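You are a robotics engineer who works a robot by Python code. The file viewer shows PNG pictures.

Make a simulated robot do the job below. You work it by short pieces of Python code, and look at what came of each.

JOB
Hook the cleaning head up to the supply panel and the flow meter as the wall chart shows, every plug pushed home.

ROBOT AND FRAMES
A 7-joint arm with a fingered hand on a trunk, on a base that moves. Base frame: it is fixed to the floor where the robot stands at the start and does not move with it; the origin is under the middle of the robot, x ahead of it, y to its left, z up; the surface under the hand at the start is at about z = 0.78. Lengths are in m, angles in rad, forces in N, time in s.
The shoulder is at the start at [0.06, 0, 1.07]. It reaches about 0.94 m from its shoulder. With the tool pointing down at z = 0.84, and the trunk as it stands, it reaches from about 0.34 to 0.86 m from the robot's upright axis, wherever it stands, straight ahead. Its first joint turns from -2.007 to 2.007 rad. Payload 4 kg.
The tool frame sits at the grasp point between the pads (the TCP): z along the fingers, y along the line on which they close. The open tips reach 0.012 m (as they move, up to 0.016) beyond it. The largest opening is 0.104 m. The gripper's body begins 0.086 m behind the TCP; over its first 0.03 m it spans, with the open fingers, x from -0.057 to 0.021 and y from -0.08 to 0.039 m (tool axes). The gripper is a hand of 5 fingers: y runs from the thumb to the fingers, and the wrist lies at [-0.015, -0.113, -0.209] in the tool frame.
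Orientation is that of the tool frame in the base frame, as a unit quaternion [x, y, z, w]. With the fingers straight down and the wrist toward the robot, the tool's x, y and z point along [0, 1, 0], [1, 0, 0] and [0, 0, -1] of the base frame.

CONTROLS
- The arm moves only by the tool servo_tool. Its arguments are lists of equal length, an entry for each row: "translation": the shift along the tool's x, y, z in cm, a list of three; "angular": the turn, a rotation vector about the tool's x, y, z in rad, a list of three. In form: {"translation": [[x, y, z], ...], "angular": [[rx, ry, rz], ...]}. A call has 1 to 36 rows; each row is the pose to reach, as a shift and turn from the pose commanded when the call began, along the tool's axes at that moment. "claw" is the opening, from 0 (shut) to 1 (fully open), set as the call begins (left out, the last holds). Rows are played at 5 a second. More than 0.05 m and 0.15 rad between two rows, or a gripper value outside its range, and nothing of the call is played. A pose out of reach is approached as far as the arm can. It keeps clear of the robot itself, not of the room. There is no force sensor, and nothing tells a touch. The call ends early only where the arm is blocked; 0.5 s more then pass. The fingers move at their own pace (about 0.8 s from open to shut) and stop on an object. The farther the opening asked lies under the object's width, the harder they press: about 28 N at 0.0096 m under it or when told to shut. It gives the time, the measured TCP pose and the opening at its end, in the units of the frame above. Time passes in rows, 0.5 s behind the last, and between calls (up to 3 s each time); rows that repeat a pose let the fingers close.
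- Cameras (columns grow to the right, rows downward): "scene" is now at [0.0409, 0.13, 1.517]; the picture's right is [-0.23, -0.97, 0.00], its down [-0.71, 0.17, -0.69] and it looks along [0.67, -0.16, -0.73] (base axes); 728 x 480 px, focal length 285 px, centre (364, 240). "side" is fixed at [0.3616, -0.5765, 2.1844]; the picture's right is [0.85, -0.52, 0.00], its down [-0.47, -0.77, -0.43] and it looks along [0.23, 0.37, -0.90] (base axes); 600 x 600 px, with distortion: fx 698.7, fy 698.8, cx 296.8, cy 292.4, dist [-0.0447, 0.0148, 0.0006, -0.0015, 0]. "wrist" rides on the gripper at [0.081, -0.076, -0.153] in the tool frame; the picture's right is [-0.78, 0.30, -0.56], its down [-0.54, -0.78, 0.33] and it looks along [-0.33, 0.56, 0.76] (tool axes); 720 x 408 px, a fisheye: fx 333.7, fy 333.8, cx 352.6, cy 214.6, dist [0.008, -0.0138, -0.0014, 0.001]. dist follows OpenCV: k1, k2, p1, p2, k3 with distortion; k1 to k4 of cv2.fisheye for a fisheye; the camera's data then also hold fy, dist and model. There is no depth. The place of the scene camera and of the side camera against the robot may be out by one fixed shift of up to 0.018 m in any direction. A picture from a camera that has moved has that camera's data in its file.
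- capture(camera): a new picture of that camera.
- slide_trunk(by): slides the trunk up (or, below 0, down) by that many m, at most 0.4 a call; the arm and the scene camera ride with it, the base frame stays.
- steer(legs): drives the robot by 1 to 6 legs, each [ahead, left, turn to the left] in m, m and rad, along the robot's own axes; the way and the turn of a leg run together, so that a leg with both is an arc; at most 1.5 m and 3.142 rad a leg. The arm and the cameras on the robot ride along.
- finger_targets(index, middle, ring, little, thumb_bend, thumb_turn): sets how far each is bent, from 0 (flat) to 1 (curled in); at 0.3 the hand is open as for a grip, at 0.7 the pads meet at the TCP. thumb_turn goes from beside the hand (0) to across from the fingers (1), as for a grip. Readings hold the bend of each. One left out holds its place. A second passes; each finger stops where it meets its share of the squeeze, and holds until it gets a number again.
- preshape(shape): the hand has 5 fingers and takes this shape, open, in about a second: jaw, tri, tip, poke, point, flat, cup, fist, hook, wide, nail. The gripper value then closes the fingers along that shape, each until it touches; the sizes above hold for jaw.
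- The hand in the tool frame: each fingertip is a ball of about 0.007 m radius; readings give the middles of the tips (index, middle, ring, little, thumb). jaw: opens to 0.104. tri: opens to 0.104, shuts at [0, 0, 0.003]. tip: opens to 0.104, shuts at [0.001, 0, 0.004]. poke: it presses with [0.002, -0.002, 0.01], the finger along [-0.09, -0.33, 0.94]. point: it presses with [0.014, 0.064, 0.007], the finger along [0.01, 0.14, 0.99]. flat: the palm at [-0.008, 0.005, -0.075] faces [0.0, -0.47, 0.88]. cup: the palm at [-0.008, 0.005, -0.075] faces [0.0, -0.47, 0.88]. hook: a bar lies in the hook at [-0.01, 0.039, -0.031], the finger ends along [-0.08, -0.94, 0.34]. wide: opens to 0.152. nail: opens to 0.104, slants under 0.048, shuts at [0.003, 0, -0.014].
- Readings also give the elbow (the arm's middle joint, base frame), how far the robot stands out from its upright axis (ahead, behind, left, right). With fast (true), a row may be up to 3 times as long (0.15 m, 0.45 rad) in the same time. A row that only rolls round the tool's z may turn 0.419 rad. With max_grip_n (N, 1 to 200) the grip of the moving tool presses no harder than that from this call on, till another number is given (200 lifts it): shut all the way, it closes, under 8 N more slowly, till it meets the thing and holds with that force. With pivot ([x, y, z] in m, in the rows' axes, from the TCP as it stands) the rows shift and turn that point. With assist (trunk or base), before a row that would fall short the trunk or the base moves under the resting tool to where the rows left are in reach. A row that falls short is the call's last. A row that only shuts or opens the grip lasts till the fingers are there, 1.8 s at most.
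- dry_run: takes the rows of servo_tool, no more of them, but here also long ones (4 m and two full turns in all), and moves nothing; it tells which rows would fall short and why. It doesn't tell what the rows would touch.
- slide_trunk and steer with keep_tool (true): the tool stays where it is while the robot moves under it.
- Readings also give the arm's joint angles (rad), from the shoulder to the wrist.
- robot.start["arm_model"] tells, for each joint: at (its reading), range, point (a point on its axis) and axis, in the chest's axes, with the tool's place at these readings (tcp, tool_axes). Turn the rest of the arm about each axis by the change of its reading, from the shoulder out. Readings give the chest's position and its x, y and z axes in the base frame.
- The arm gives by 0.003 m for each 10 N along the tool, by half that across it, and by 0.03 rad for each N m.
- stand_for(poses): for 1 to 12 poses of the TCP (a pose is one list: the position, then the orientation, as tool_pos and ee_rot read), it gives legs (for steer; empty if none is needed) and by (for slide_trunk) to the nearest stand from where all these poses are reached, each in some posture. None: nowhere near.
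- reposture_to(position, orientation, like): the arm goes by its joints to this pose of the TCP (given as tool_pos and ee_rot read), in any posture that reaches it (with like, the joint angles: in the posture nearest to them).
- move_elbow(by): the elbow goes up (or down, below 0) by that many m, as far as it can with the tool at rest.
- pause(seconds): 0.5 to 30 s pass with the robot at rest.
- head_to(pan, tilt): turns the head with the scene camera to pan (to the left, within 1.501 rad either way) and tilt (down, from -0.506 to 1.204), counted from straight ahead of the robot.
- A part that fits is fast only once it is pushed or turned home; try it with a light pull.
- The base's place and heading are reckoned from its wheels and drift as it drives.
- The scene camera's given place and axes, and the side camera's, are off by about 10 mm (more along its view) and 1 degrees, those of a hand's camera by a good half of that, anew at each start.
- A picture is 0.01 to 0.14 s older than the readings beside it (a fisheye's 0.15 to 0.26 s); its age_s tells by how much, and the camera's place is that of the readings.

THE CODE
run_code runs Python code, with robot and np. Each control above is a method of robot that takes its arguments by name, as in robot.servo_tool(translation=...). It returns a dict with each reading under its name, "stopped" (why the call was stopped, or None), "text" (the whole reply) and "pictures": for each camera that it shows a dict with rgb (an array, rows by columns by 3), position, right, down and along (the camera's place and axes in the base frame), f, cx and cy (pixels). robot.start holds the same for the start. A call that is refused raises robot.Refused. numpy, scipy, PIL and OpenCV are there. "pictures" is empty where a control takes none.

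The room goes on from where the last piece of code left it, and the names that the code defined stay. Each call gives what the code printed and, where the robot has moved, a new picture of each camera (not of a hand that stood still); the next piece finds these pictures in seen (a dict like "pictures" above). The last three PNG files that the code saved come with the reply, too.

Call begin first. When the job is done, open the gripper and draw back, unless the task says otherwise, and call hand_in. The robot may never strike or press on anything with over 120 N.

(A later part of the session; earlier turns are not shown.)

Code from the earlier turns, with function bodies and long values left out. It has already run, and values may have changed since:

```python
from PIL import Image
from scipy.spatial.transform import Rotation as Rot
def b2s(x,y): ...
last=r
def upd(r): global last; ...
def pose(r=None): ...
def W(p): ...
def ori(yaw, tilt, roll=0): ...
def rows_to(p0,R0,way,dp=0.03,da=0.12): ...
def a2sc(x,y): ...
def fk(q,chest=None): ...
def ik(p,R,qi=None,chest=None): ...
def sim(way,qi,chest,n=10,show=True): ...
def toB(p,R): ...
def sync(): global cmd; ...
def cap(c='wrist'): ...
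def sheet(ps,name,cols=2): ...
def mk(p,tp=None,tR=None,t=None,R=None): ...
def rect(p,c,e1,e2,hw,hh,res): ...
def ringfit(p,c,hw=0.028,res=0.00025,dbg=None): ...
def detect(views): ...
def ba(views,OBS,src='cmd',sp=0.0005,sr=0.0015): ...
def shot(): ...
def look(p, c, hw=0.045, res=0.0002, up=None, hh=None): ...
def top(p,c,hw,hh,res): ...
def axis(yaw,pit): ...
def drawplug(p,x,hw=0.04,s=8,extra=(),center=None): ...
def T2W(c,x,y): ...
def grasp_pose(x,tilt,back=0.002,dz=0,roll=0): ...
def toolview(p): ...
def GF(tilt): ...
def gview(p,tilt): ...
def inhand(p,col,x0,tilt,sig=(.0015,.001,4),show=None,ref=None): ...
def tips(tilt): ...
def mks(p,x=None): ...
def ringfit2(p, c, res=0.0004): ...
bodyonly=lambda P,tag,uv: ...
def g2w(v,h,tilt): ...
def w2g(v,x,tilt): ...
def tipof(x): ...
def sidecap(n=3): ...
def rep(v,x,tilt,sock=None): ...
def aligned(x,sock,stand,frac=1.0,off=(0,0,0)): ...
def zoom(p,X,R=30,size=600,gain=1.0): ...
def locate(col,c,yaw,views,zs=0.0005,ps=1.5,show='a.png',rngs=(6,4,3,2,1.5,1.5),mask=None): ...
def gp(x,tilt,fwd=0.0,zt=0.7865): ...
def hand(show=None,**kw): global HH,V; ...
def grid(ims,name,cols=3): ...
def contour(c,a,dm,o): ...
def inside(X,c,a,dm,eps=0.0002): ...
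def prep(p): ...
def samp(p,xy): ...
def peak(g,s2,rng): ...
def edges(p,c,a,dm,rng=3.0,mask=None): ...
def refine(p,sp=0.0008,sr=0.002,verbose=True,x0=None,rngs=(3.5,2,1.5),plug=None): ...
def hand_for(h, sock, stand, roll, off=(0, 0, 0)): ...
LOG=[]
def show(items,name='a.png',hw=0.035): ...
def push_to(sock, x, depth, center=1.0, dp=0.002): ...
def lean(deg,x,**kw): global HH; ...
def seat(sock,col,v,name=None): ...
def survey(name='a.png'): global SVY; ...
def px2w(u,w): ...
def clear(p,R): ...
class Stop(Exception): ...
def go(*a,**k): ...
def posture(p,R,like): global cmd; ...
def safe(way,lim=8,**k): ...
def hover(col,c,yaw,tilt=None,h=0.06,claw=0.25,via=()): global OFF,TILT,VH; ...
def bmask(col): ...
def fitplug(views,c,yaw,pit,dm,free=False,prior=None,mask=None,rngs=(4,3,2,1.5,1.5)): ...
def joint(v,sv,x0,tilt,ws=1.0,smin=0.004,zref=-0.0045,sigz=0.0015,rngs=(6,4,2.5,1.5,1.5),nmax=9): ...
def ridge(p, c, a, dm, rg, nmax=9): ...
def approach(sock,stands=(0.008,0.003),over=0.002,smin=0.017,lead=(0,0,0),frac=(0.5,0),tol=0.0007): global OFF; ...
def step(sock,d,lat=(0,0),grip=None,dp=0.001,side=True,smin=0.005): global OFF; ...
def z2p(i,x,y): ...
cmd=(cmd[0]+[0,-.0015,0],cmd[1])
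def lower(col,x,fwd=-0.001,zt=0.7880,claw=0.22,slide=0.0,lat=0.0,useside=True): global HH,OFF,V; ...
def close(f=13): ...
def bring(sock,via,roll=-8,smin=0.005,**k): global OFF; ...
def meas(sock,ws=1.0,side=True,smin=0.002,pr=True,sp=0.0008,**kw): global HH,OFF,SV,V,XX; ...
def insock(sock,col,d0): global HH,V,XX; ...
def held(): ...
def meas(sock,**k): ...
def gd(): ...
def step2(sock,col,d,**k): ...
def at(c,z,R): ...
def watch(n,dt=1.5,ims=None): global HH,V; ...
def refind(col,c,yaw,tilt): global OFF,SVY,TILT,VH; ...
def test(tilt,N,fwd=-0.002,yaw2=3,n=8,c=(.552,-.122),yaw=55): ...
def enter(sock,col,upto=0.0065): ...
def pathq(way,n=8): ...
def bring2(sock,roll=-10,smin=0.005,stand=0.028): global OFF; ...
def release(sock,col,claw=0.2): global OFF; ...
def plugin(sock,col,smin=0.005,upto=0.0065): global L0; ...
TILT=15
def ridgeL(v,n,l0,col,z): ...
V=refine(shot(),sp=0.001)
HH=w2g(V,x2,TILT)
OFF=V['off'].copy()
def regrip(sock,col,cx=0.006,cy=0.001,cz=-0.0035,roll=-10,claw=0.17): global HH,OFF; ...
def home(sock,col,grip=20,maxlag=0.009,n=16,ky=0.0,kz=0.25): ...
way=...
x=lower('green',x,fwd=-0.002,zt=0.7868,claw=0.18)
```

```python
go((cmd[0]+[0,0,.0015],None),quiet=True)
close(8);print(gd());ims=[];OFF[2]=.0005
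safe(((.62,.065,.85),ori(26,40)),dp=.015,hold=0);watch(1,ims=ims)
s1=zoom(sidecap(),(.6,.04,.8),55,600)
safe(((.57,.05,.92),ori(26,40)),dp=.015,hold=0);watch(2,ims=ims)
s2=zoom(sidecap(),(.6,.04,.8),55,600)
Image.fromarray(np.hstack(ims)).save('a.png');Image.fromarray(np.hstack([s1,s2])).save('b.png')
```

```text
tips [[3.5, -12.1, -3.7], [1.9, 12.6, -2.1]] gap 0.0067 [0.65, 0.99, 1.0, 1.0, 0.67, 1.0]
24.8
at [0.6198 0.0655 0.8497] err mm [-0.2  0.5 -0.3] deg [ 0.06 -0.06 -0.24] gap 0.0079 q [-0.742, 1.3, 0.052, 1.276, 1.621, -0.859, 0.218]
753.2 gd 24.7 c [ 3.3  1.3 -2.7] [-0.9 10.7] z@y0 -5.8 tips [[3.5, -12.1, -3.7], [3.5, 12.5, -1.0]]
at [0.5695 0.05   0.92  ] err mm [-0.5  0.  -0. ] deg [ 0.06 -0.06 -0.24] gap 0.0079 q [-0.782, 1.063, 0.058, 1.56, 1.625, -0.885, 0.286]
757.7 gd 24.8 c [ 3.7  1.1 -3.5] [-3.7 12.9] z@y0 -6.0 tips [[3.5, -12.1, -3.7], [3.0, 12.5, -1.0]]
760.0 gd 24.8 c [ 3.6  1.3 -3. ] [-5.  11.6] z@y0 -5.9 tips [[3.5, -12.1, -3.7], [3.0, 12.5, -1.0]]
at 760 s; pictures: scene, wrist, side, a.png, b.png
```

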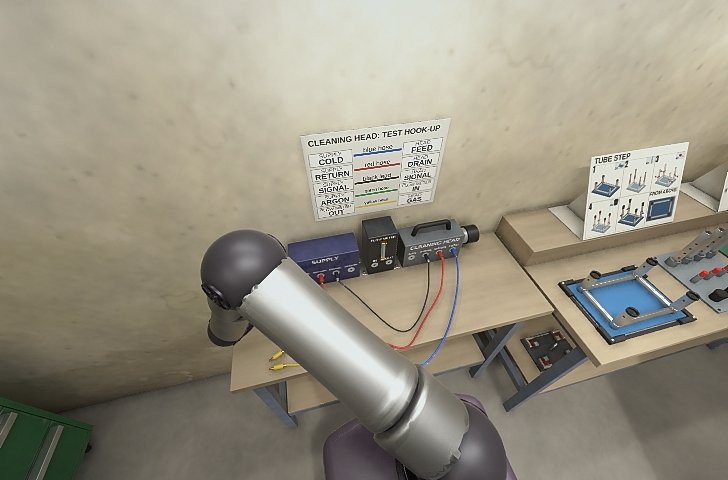

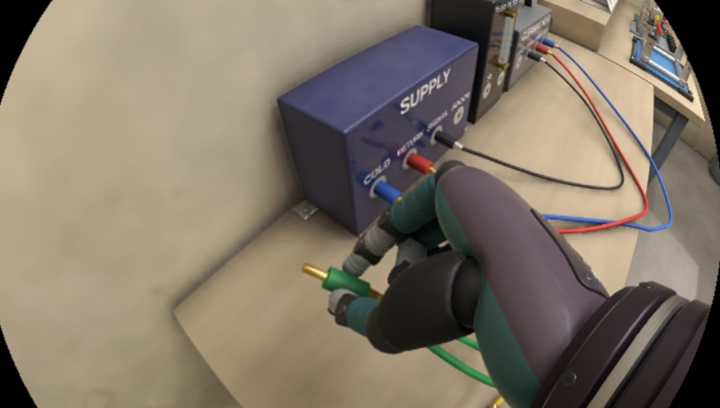

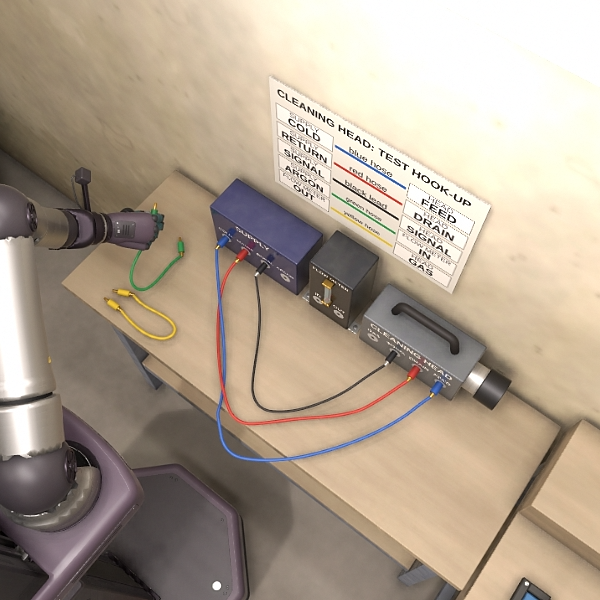

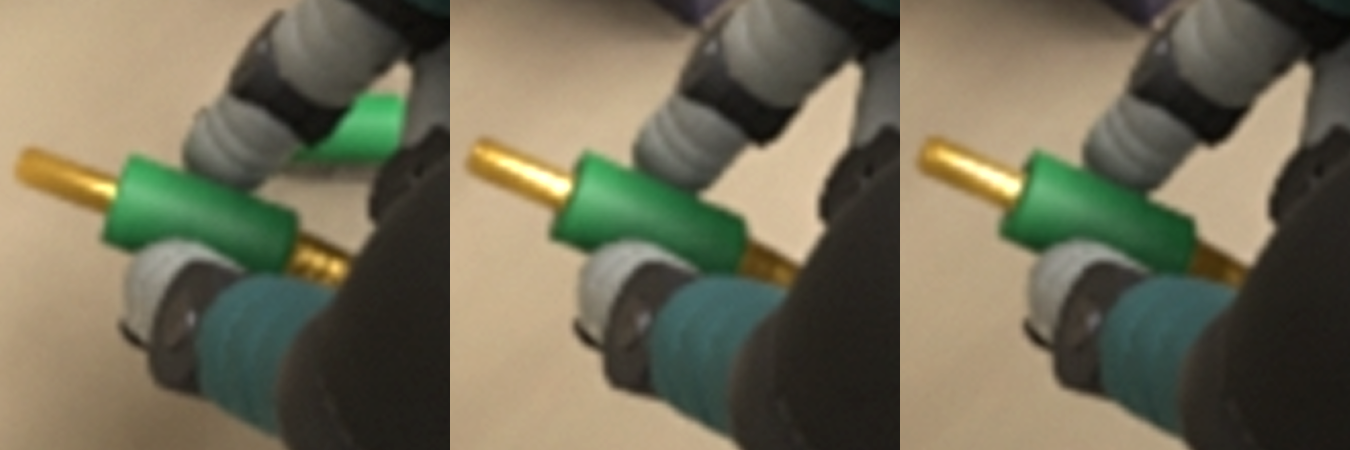

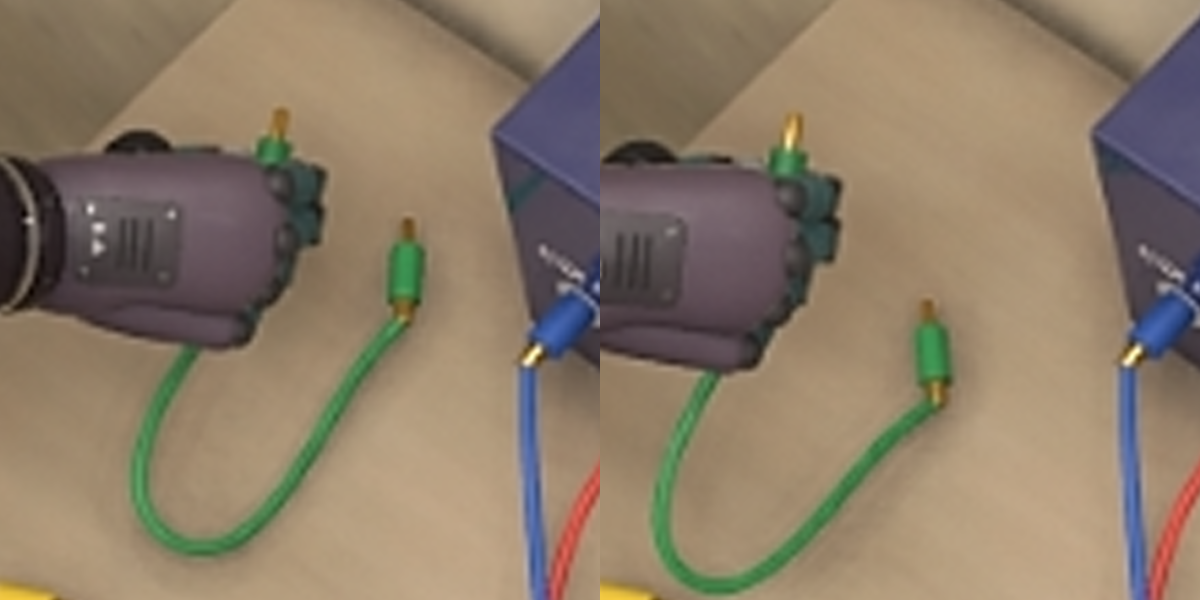

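```python
def m2(pr=True,multi=False):
    global V,SV,HH,XX
    p=cap();SV=mks(cap('side'));q=mk(p);q['ep'],q['eR']=p['cmd'][0]+OFF[:3],p['cmd'][1]
    V=refine(p,plug=g2w(q,HH,TILT),verbose=False,sp=.001,sr=.003)
    XX=joint(V,SV,joint(V,None,g2w(V,HH,TILT),TILT),TILT,1.0,smin=.005,rngs=(6,4,2.5,1.5,1.5));rep(V,XX,TILT);HH=w2g(V,XX,TILT);LOG.append((None,V,SV,XX.copy(),last['clock']))
    return XX
safe(((.575,.05,.84),ori(10,40,-10)),dp=.015,hold=1)
HH[3:5]=(0,20);x=m2();x=m2()
def level(x):
    a=axis(x[3],x[4]);b=axis(x[3],0);rv=np.cross(a,b);Q=Rot.from_rotvec(rv/np.linalg.norm(rv)*np.arccos(a@b)).as_matrix()
    safe((cmd[0],Q@cmd[1]),da=.08,hold=1,quiet=True)
level(x);x=m2();upd(robot.pause(seconds=3));x=m2();print(gd())
show([LOG[-3],LOG[-2],LOG[-1]])
```

```text
at [0.5746 0.0505 0.842 ] err mm [-0.4  0.5  2. ] deg [ 0.14 -0.12 -0.09] gap 0.0069 q [-0.848, 1.414, 0.072, 1.121, 1.871, -1.227, 0.178]
c(grip) [ 4.1  1.1 -4.9] yaw,pit(grip) [ 1.8 21.4] | W yaw,pit [15.5 20.8]
c(grip) [ 4.1  1.1 -4.9] yaw,pit(grip) [ 2.  21.7] | W yaw,pit [15.7 21. ]
c(grip) [ 4.9  0.8 -6. ] yaw,pit(grip) [ 1.2 28.4] | W yaw,pit [16.3  6.8]
c(grip) [ 5.4  0.7 -6.5] yaw,pit(grip) [ 1.6 35.6] | W yaw,pit [18.  13.7]
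24.8
at 768 s; pictures: scene, wrist, side, a.png
```

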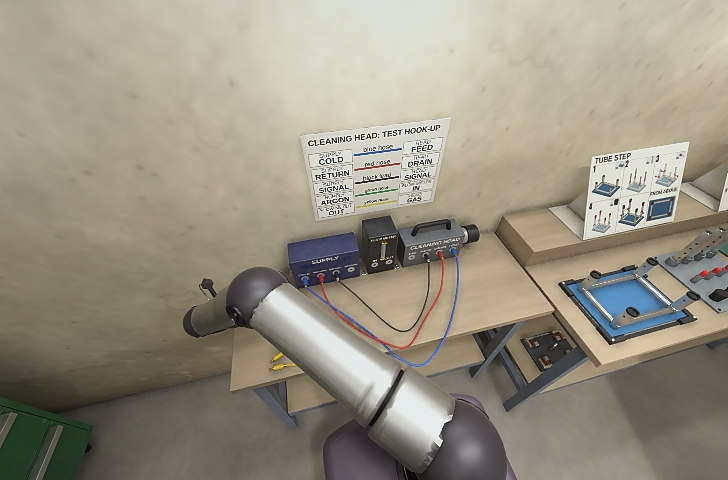

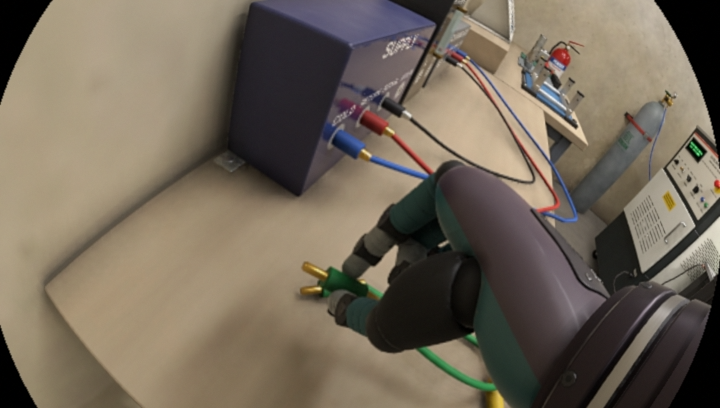

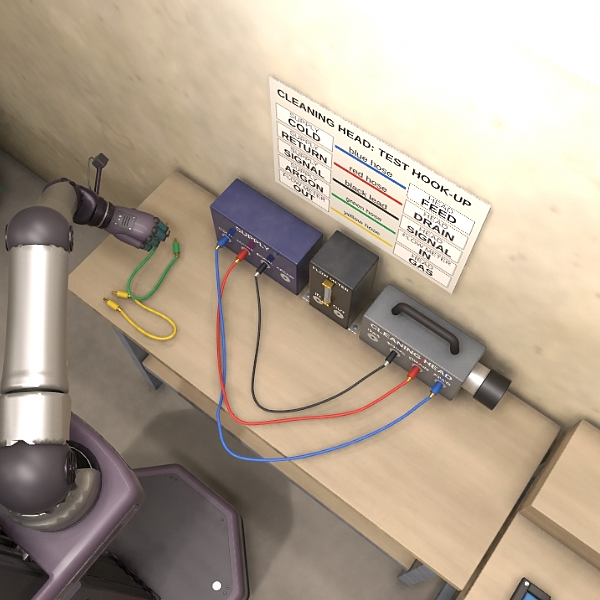

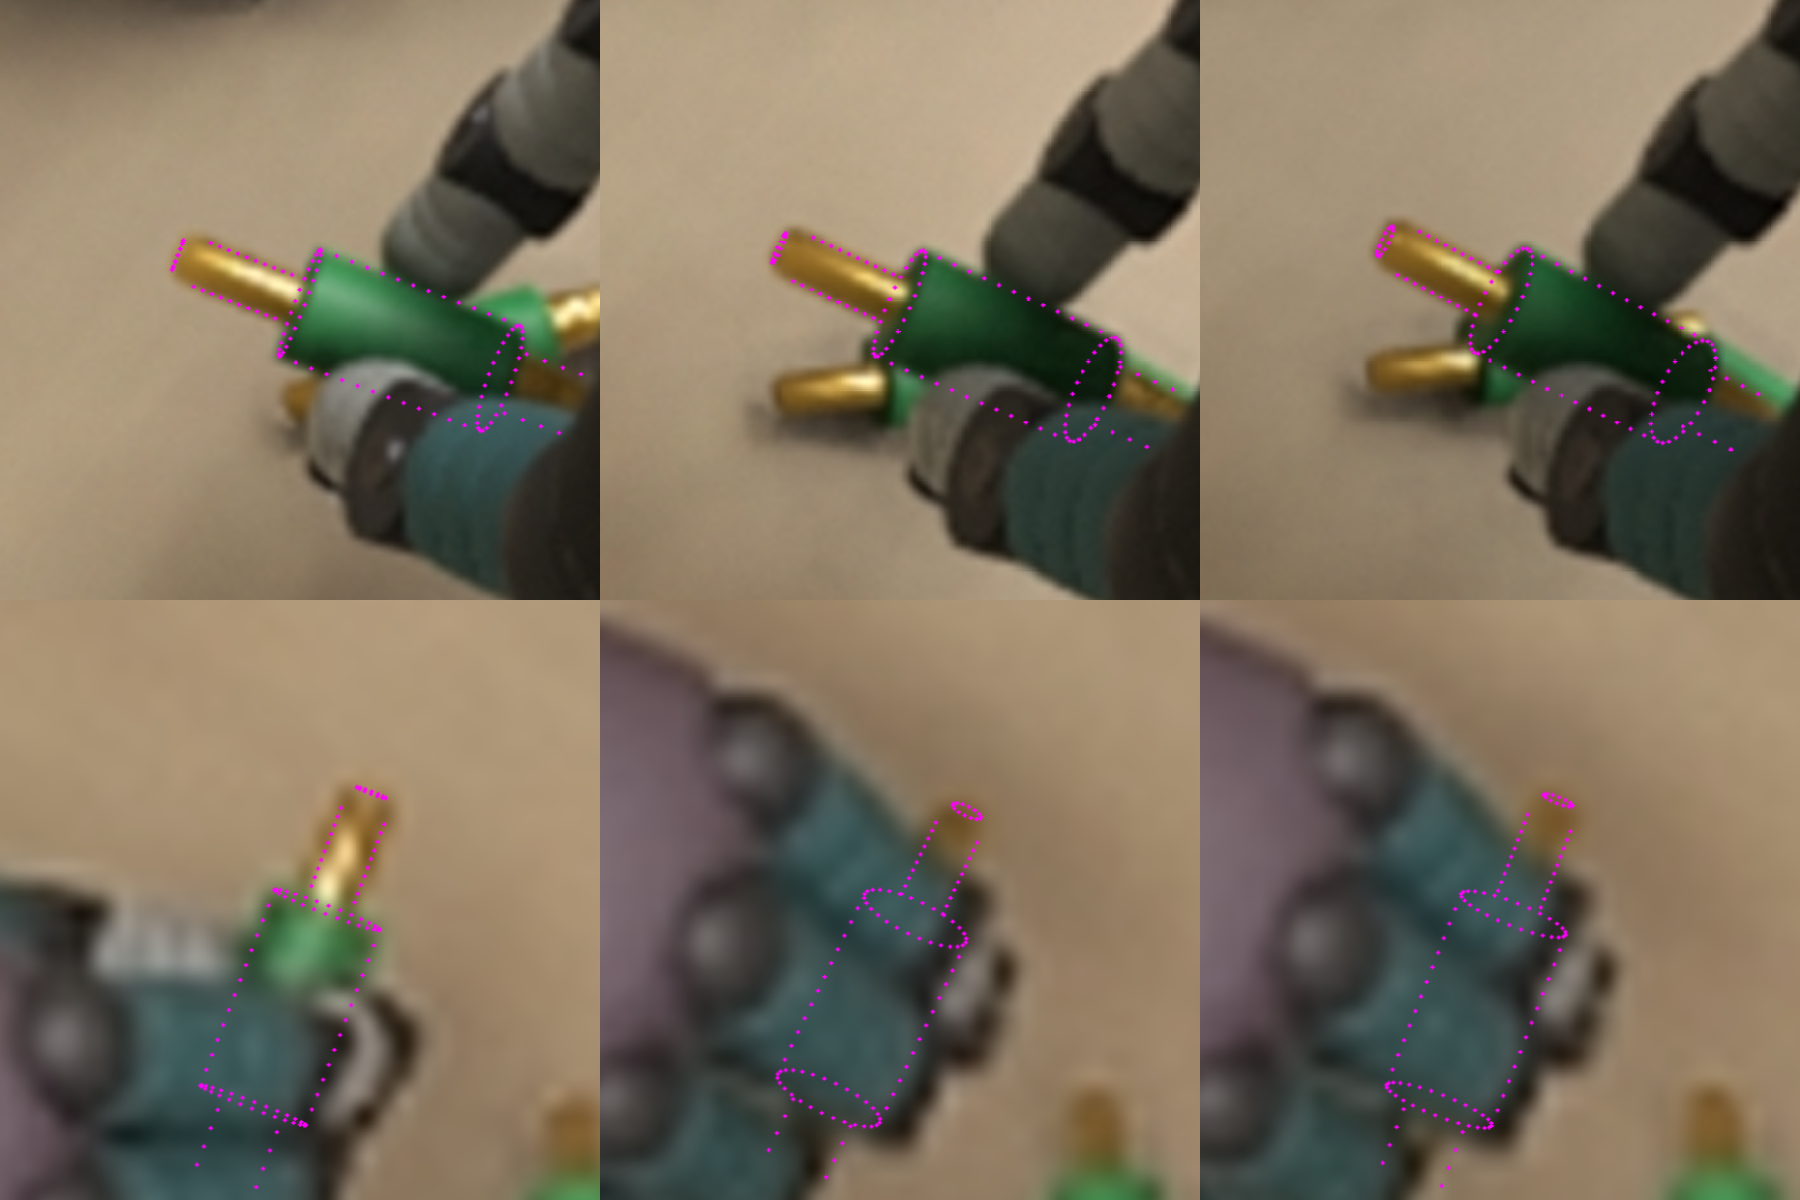

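```python
go((cmd[0],None),claw=0.0,max_grip_n=11,hold=1,quiet=True)
x=m2();level(x);x=m2();print(last['clock'],gd())
for i in range(3):
    upd(robot.pause(seconds=1.5));x=m2();print(last['clock'],gd())
show([LOG[-4],LOG[-2],LOG[-1]])
```

```text
c(grip) [ 5.5  1.2 -4.8] yaw,pit(grip) [-0.9 37.7] | W yaw,pit [16.4 16.2]
c(grip) [12.7 -0.8 -5.7] yaw,pit(grip) [30.2 68.9] | W yaw,pit [36.4 29.9]
771.1 9.6
c(grip) [12.4  4.9 -4.1] yaw,pit(grip) [-48.4  68.1] | W yaw,pit [ 5.4 38.7]
772.6 9.6
c(grip) [13.   5.  -5.2] yaw,pit(grip) [-52.3  56.8] | W yaw,pit [-6.2 32.3]
774.1 9.6
c(grip) [12.8  5.6 -4.1] yaw,pit(grip) [-53.9  53.6] | W yaw,pit [-9.5 30.7]
775.6 9.6
at 776 s; pictures: scene, wrist, side, a.png
```

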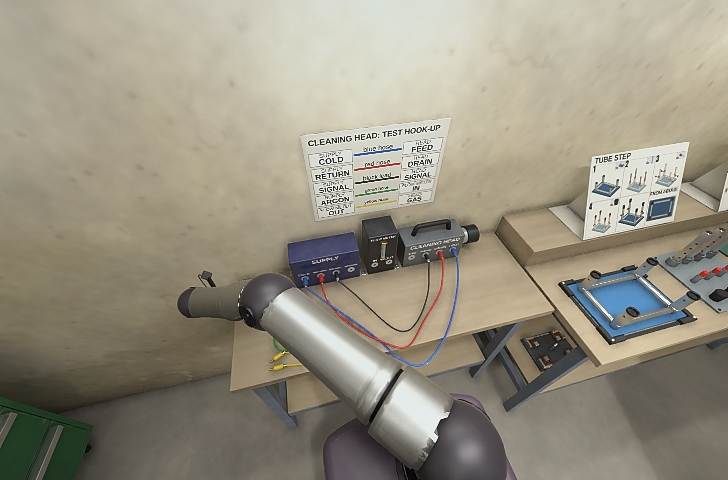

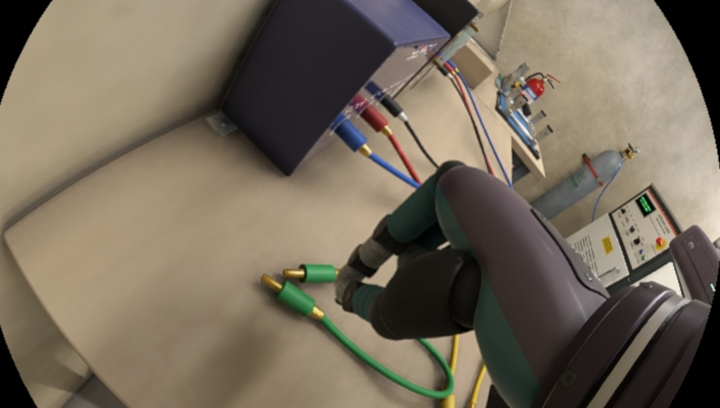

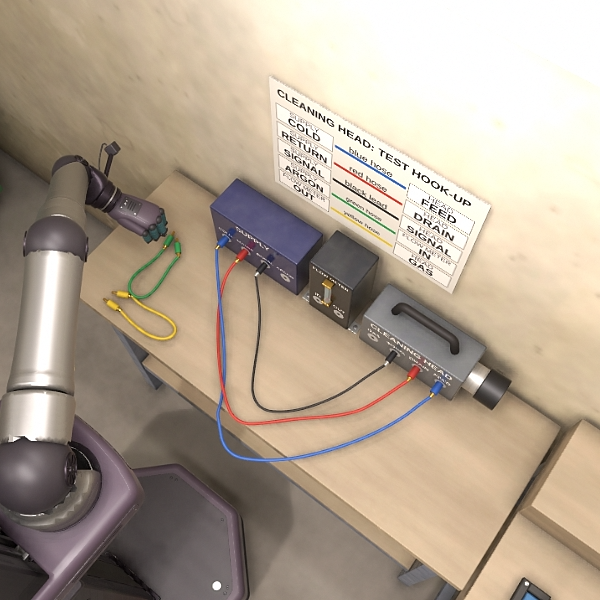

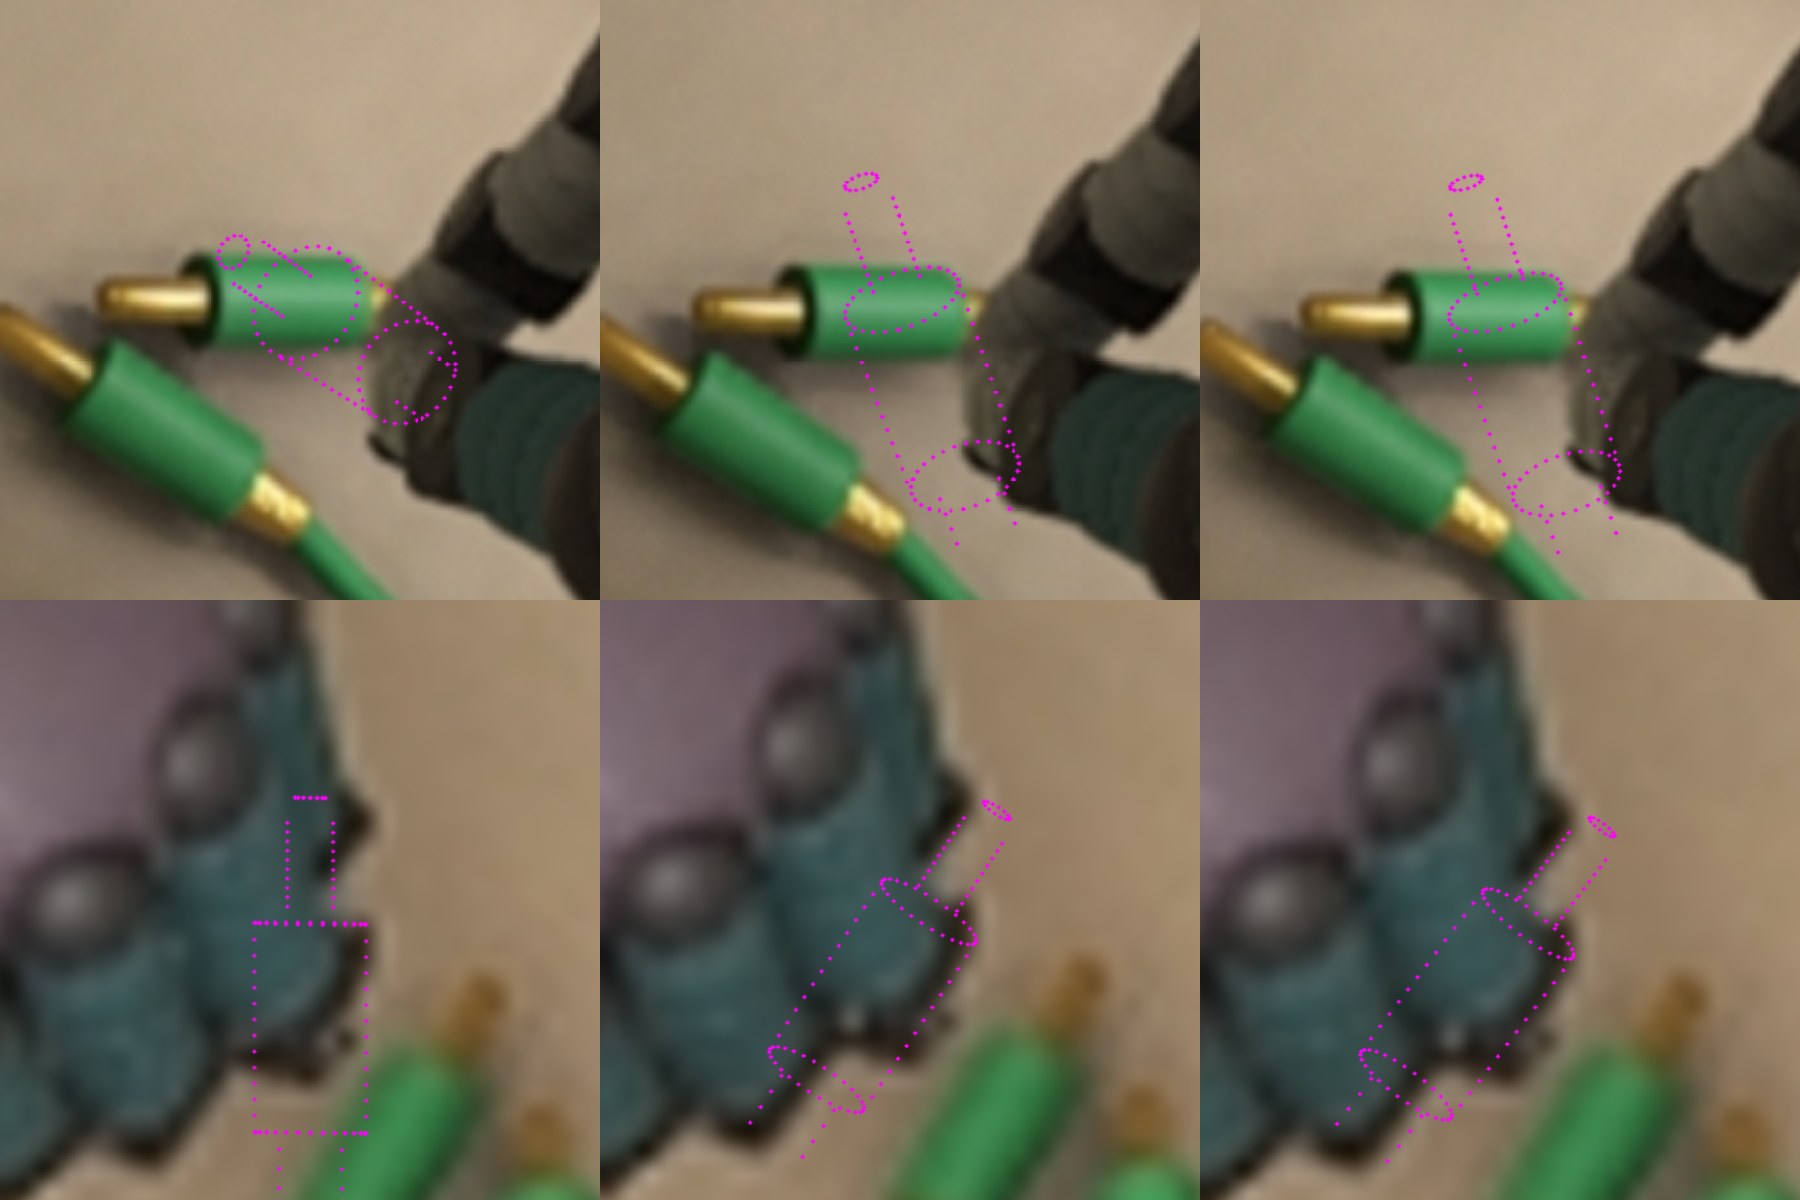

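```python
safe([(cmd[0]+[-.04,0,.05],ori(15,35)),((.50,-.12,.95),ori(35,40)),((.48,-.50,.97),ori(55,40))],claw=0.2,max_grip_n=200,dp=.035,hold=1)
survey('c.png')
Image.fromarray(top(SVY,(.52,.02,.786),.14,.16,.0003)).save('a.png')
```

```text
at [ 0.4767 -0.4992  0.9693] err mm [-3.3  0.8 -0.7] deg [ 0.27 -0.04 -0.11] gap 0.0191 q [0.546, 0.848, -0.384, 1.97, -1.192, -0.983, 1.511]
at 781 s; pictures: scene, wrist, side, c.png, a.png
```

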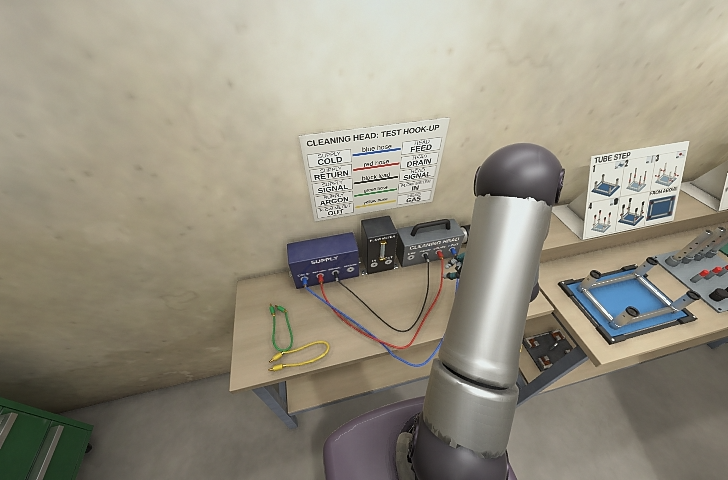

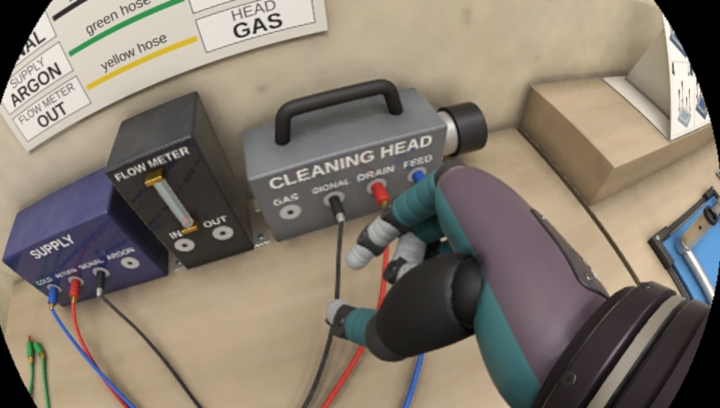

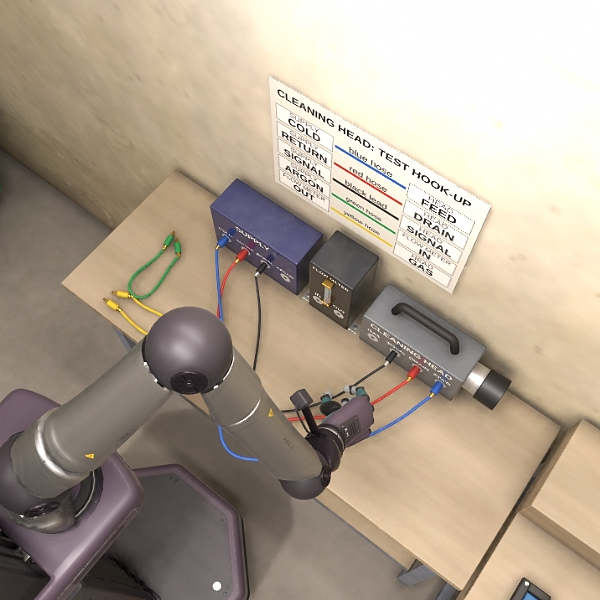

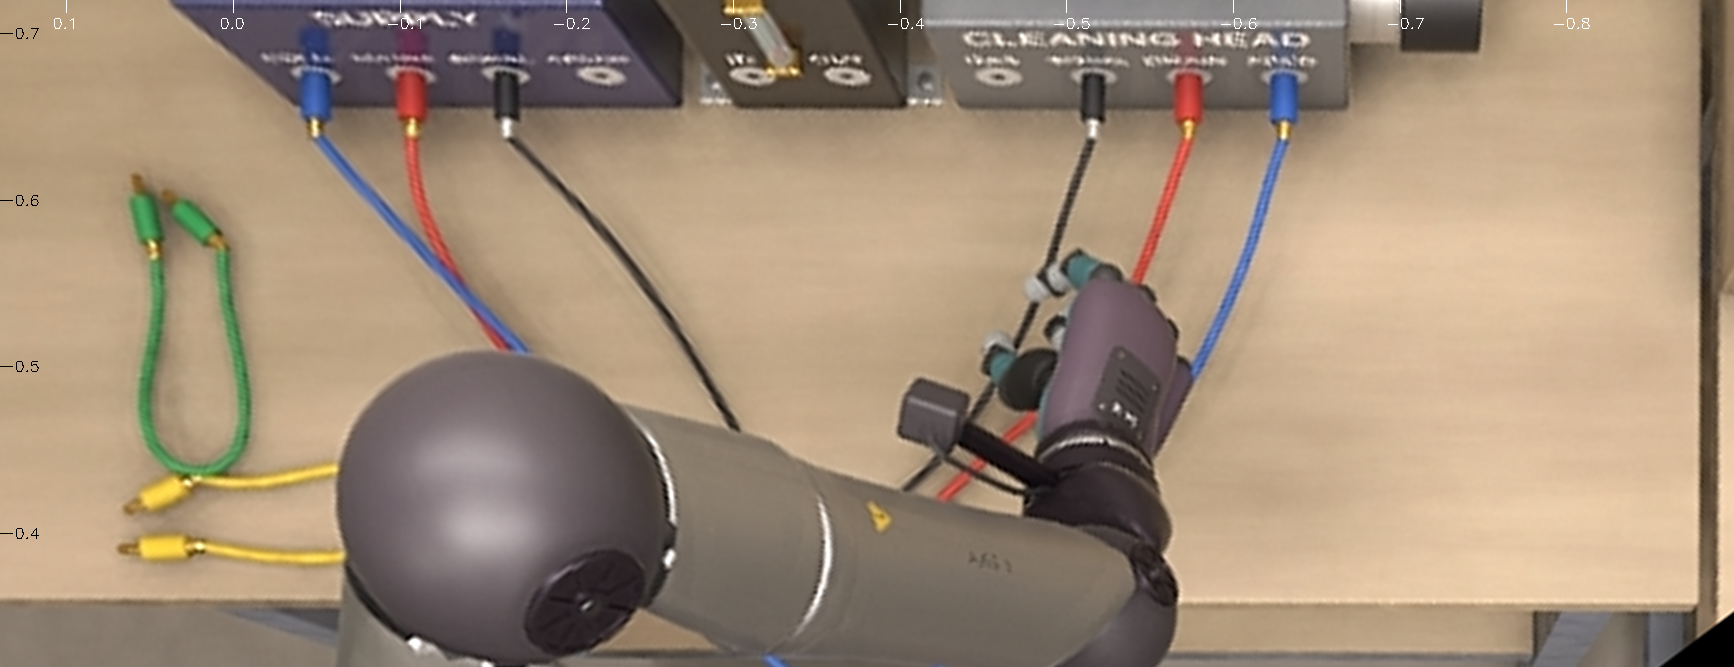

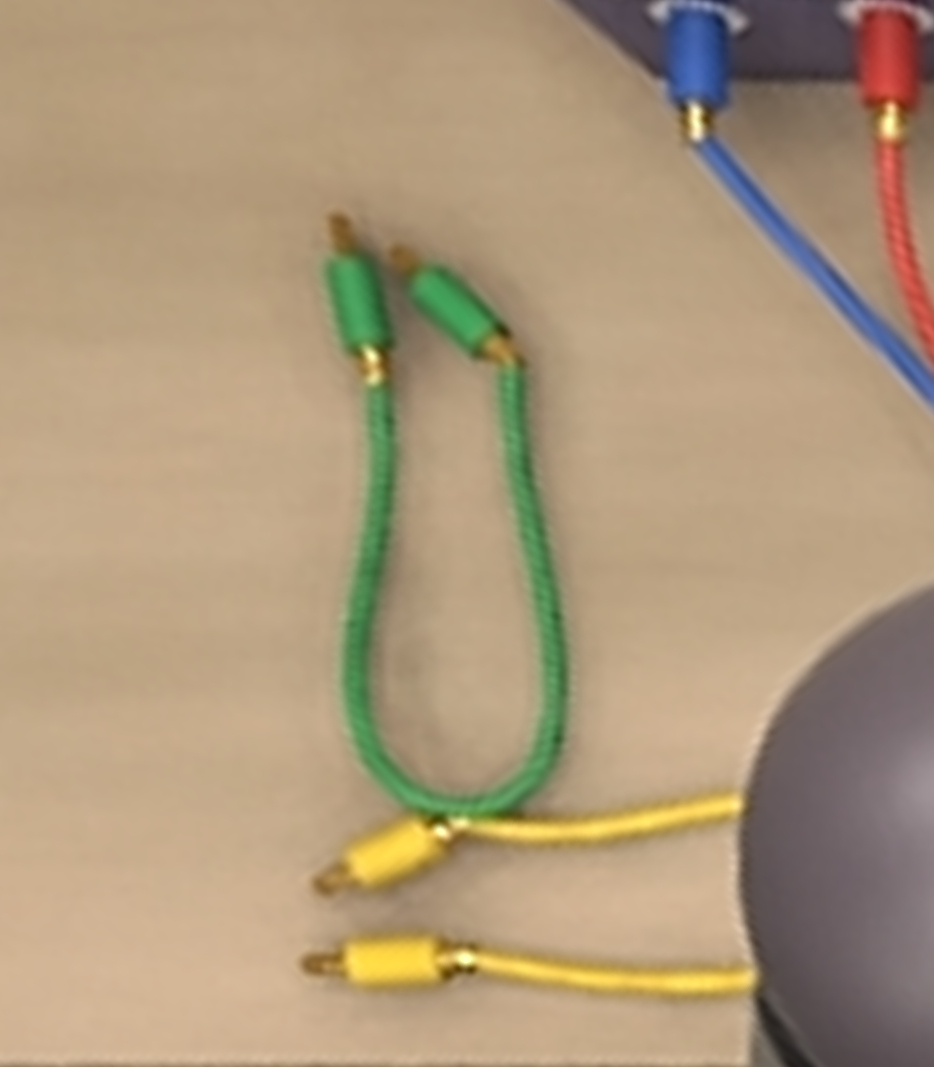

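```python
x=hover('green',(.5867,.0232),46,tilt=40,via=[((.49,-.12,.95),ori(45,40))],claw=0.18)
x=lower('green',x,fwd=-0.003,zt=0.7880,claw=0.165)
```

```text
clear [191.  89. 122.  77.  98. 172.  70.  71.] [161.  29.  62.  39.  38. 112.  20.  11.]
at [0.5694 0.0027 0.8496] err mm [ 1.3 -0.5  0.4] deg [-0.09  0.32 -0.58] gap 0.0179 q [-0.66, 1.162, -0.019, 1.738, 0.866, -0.728, 0.733]
refine ['COLD', 'RETURN', 'SSIG', 'ARGON', 'IN'] [-0.4  0.8  1.3  0.3 -0.4 -5.2] med 0.13
plug [ 0.586   0.0218  0.786  46.4647 -0.7923] res 0.19 109
refine ['COLD', 'RETURN', 'SSIG', 'ARGON', 'IN'] [-0.4  1.  -0.   4.4 -0.2 -8. ] med 0.12
tips [[3.0, -16.5, -2.5], [2.0, 16.9, -2.2]] gap 0.0162 [0.62, 0.93, 0.95, 0.96, 0.63, 1.0]
plug [ 0.5863  0.0215  0.7872 46.668  -1.6184] res 0.17 118
at [0.5832 0.016  0.7925] err mm [-0.2 -0.3  1.8] deg [ 0.25  0.19 -0.25] gap 0.0161 q [-0.661, 1.339, -0.026, 1.569, 0.833, -0.723, 0.759]
refine ['COLD', 'RETURN', 'SSIG', 'ARGON', 'IN'] [ 1.1  0.5  0.7  3.7 -0.3 -4.8] med 0.13
tips [[3.0, -16.5, -2.5], [2.6, 15.7, -2.2]] gap 0.0161 [0.62, 0.93, 0.95, 0.96, 0.64, 1.0]
plug [ 0.587   0.0212  0.7867 47.2079 -0.8632] res 0.24 64
in grip frame [ 4.9  1.2 -4.7] [ 0.8 -1. ] tcp [0.5845 0.0168 0.7914]
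at 791 s; pictures: scene, wrist, side, a.png
```

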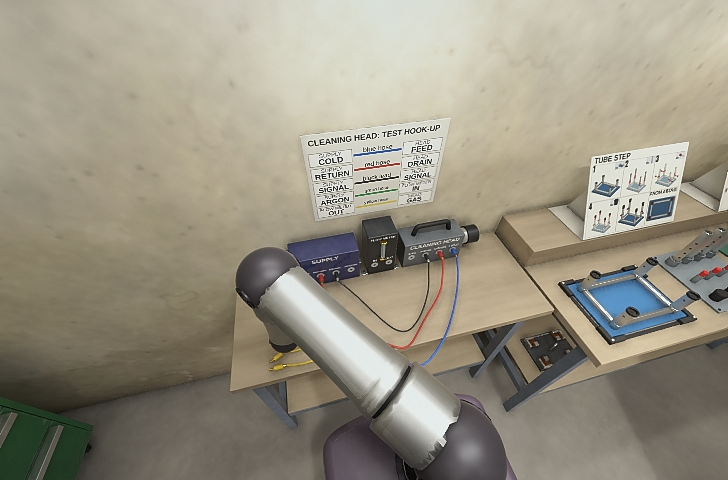

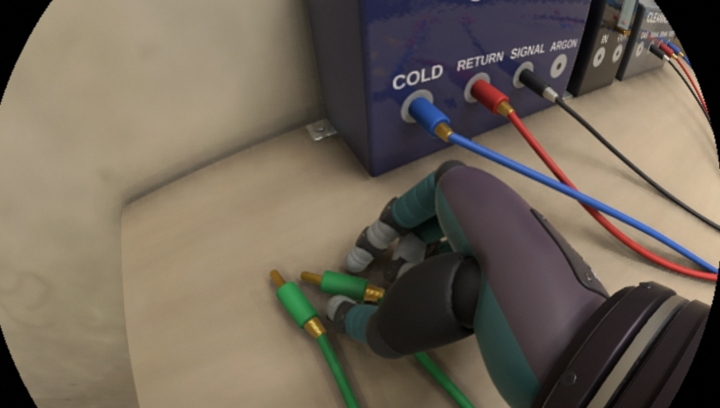

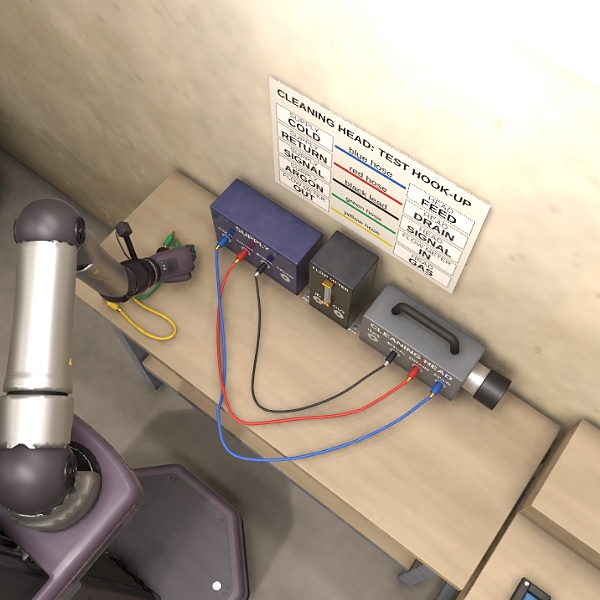

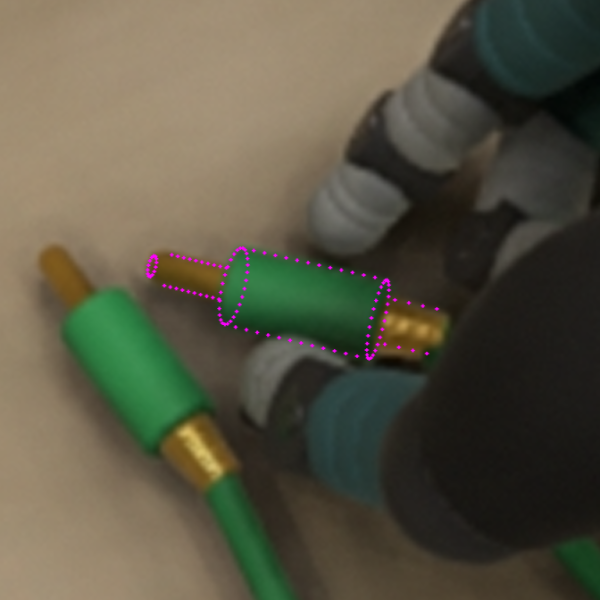

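```python
import inspect
close(8)
print(gd(),held())
ims=[]
watch(1,ims=ims)
go((cmd[0]+[0,0,0.035],None),dp=0.01,hold=1,quiet=True)
print(gd())
watch(1,ims=ims)
Image.fromarray(np.hstack(ims)).save('a.png')
print(cmd)
```

```text
tips [[3.4, -12.1, -2.0], [2.5, 12.4, -2.2]] gap 0.0087 [0.65, 0.97, 0.99, 1.0, 0.66, 1.0]
24.5 True
794.3 gd 24.5 c [ 4.3  1.2 -3.5] [ 2.6 -3. ] z@y0 -6.2 tips [[3.4, -12.1, -2.0], [2.5, 12.4, -2.2]]
25.1
796.3 gd 25.1 c [ 4.8  1.8 -4. ] [ 0.8 -1.2] z@y0 -8.3 tips [[3.7, -10.9, -2.0], [2.7, 14.2, -1.3]]
(array([0.5834, 0.0163, 0.8377]), array([[ 0.5257,  0.7274,  0.4411],
       [ 0.5572, -0.6862,  0.4676],
       [ 0.6428,  0.    , -0.766 ]]))
at 796 s; pictures: scene, wrist, side, a.png
```

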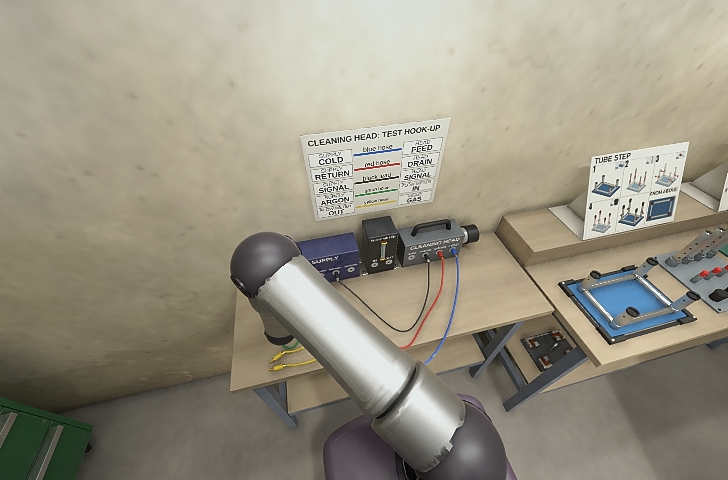

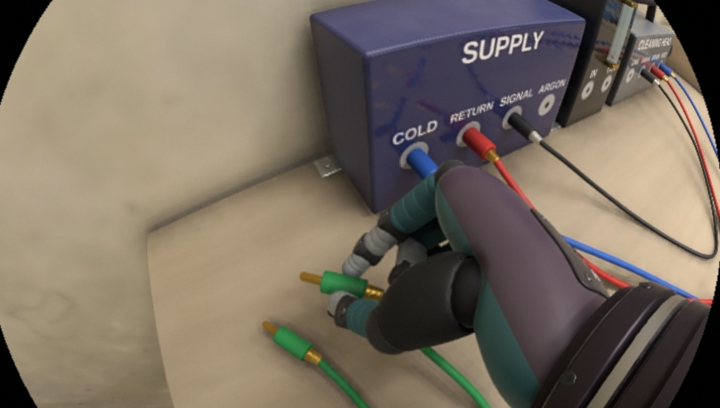

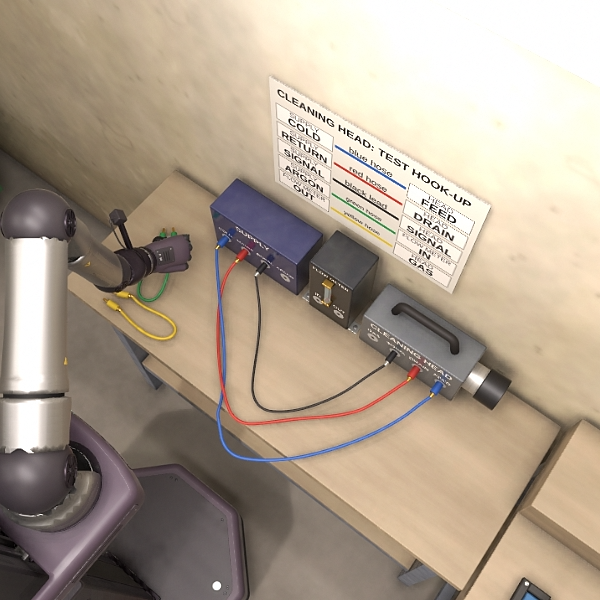

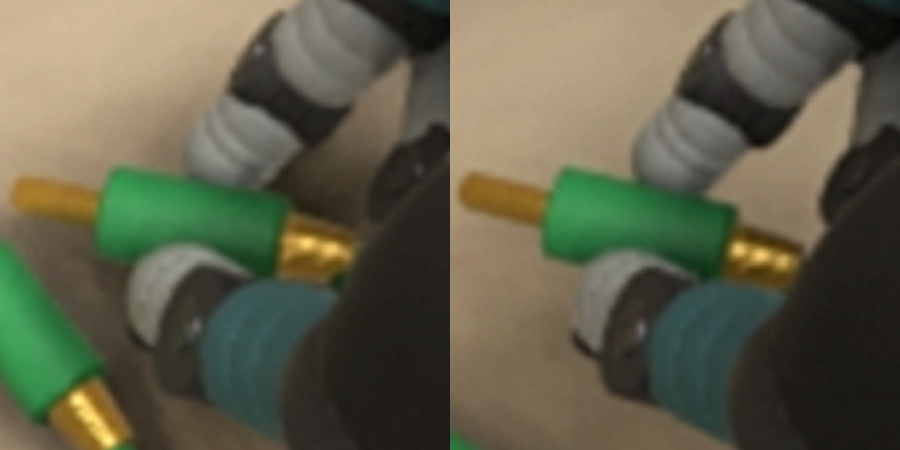

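```python
ims=[]
go((np.array([0.56,0.02,0.93]),ori(35,40)),dp=0.015,hold=1,quiet=True)
print(gd());watch(1,ims=ims)
s1=zoom(sidecap(),np.array([0.53,0.03,0.85]),90,450)
if held():
    go((np.array([0.55,0.02,1.01]),ori(25,40)),dp=0.015,hold=1,quiet=True)
    print(gd());watch(1,ims=ims)
    s2=zoom(sidecap(),np.array([0.53,0.03,0.88]),90,450)
Image.fromarray(np.vstack([np.hstack(ims),np.hstack([s1,s2])])).save('a.png')
```

```text
25.1
798.8 gd 25.1 c [ 5.   1.6 -4.7] [ 0.8 -0.7] z@y0 -8.4 tips [[3.7, -10.9, -2.0], [2.7, 14.2, -1.3]]
24.4
801.2 gd 24.4 c [ 4.7  1.4 -2.4] [-1.8 -0.6] z@y0 -5.7 tips [[3.7, -10.9, -2.0], [3.5, 13.5, -0.8]]
at 801 s; pictures: scene, wrist, side, a.png
```

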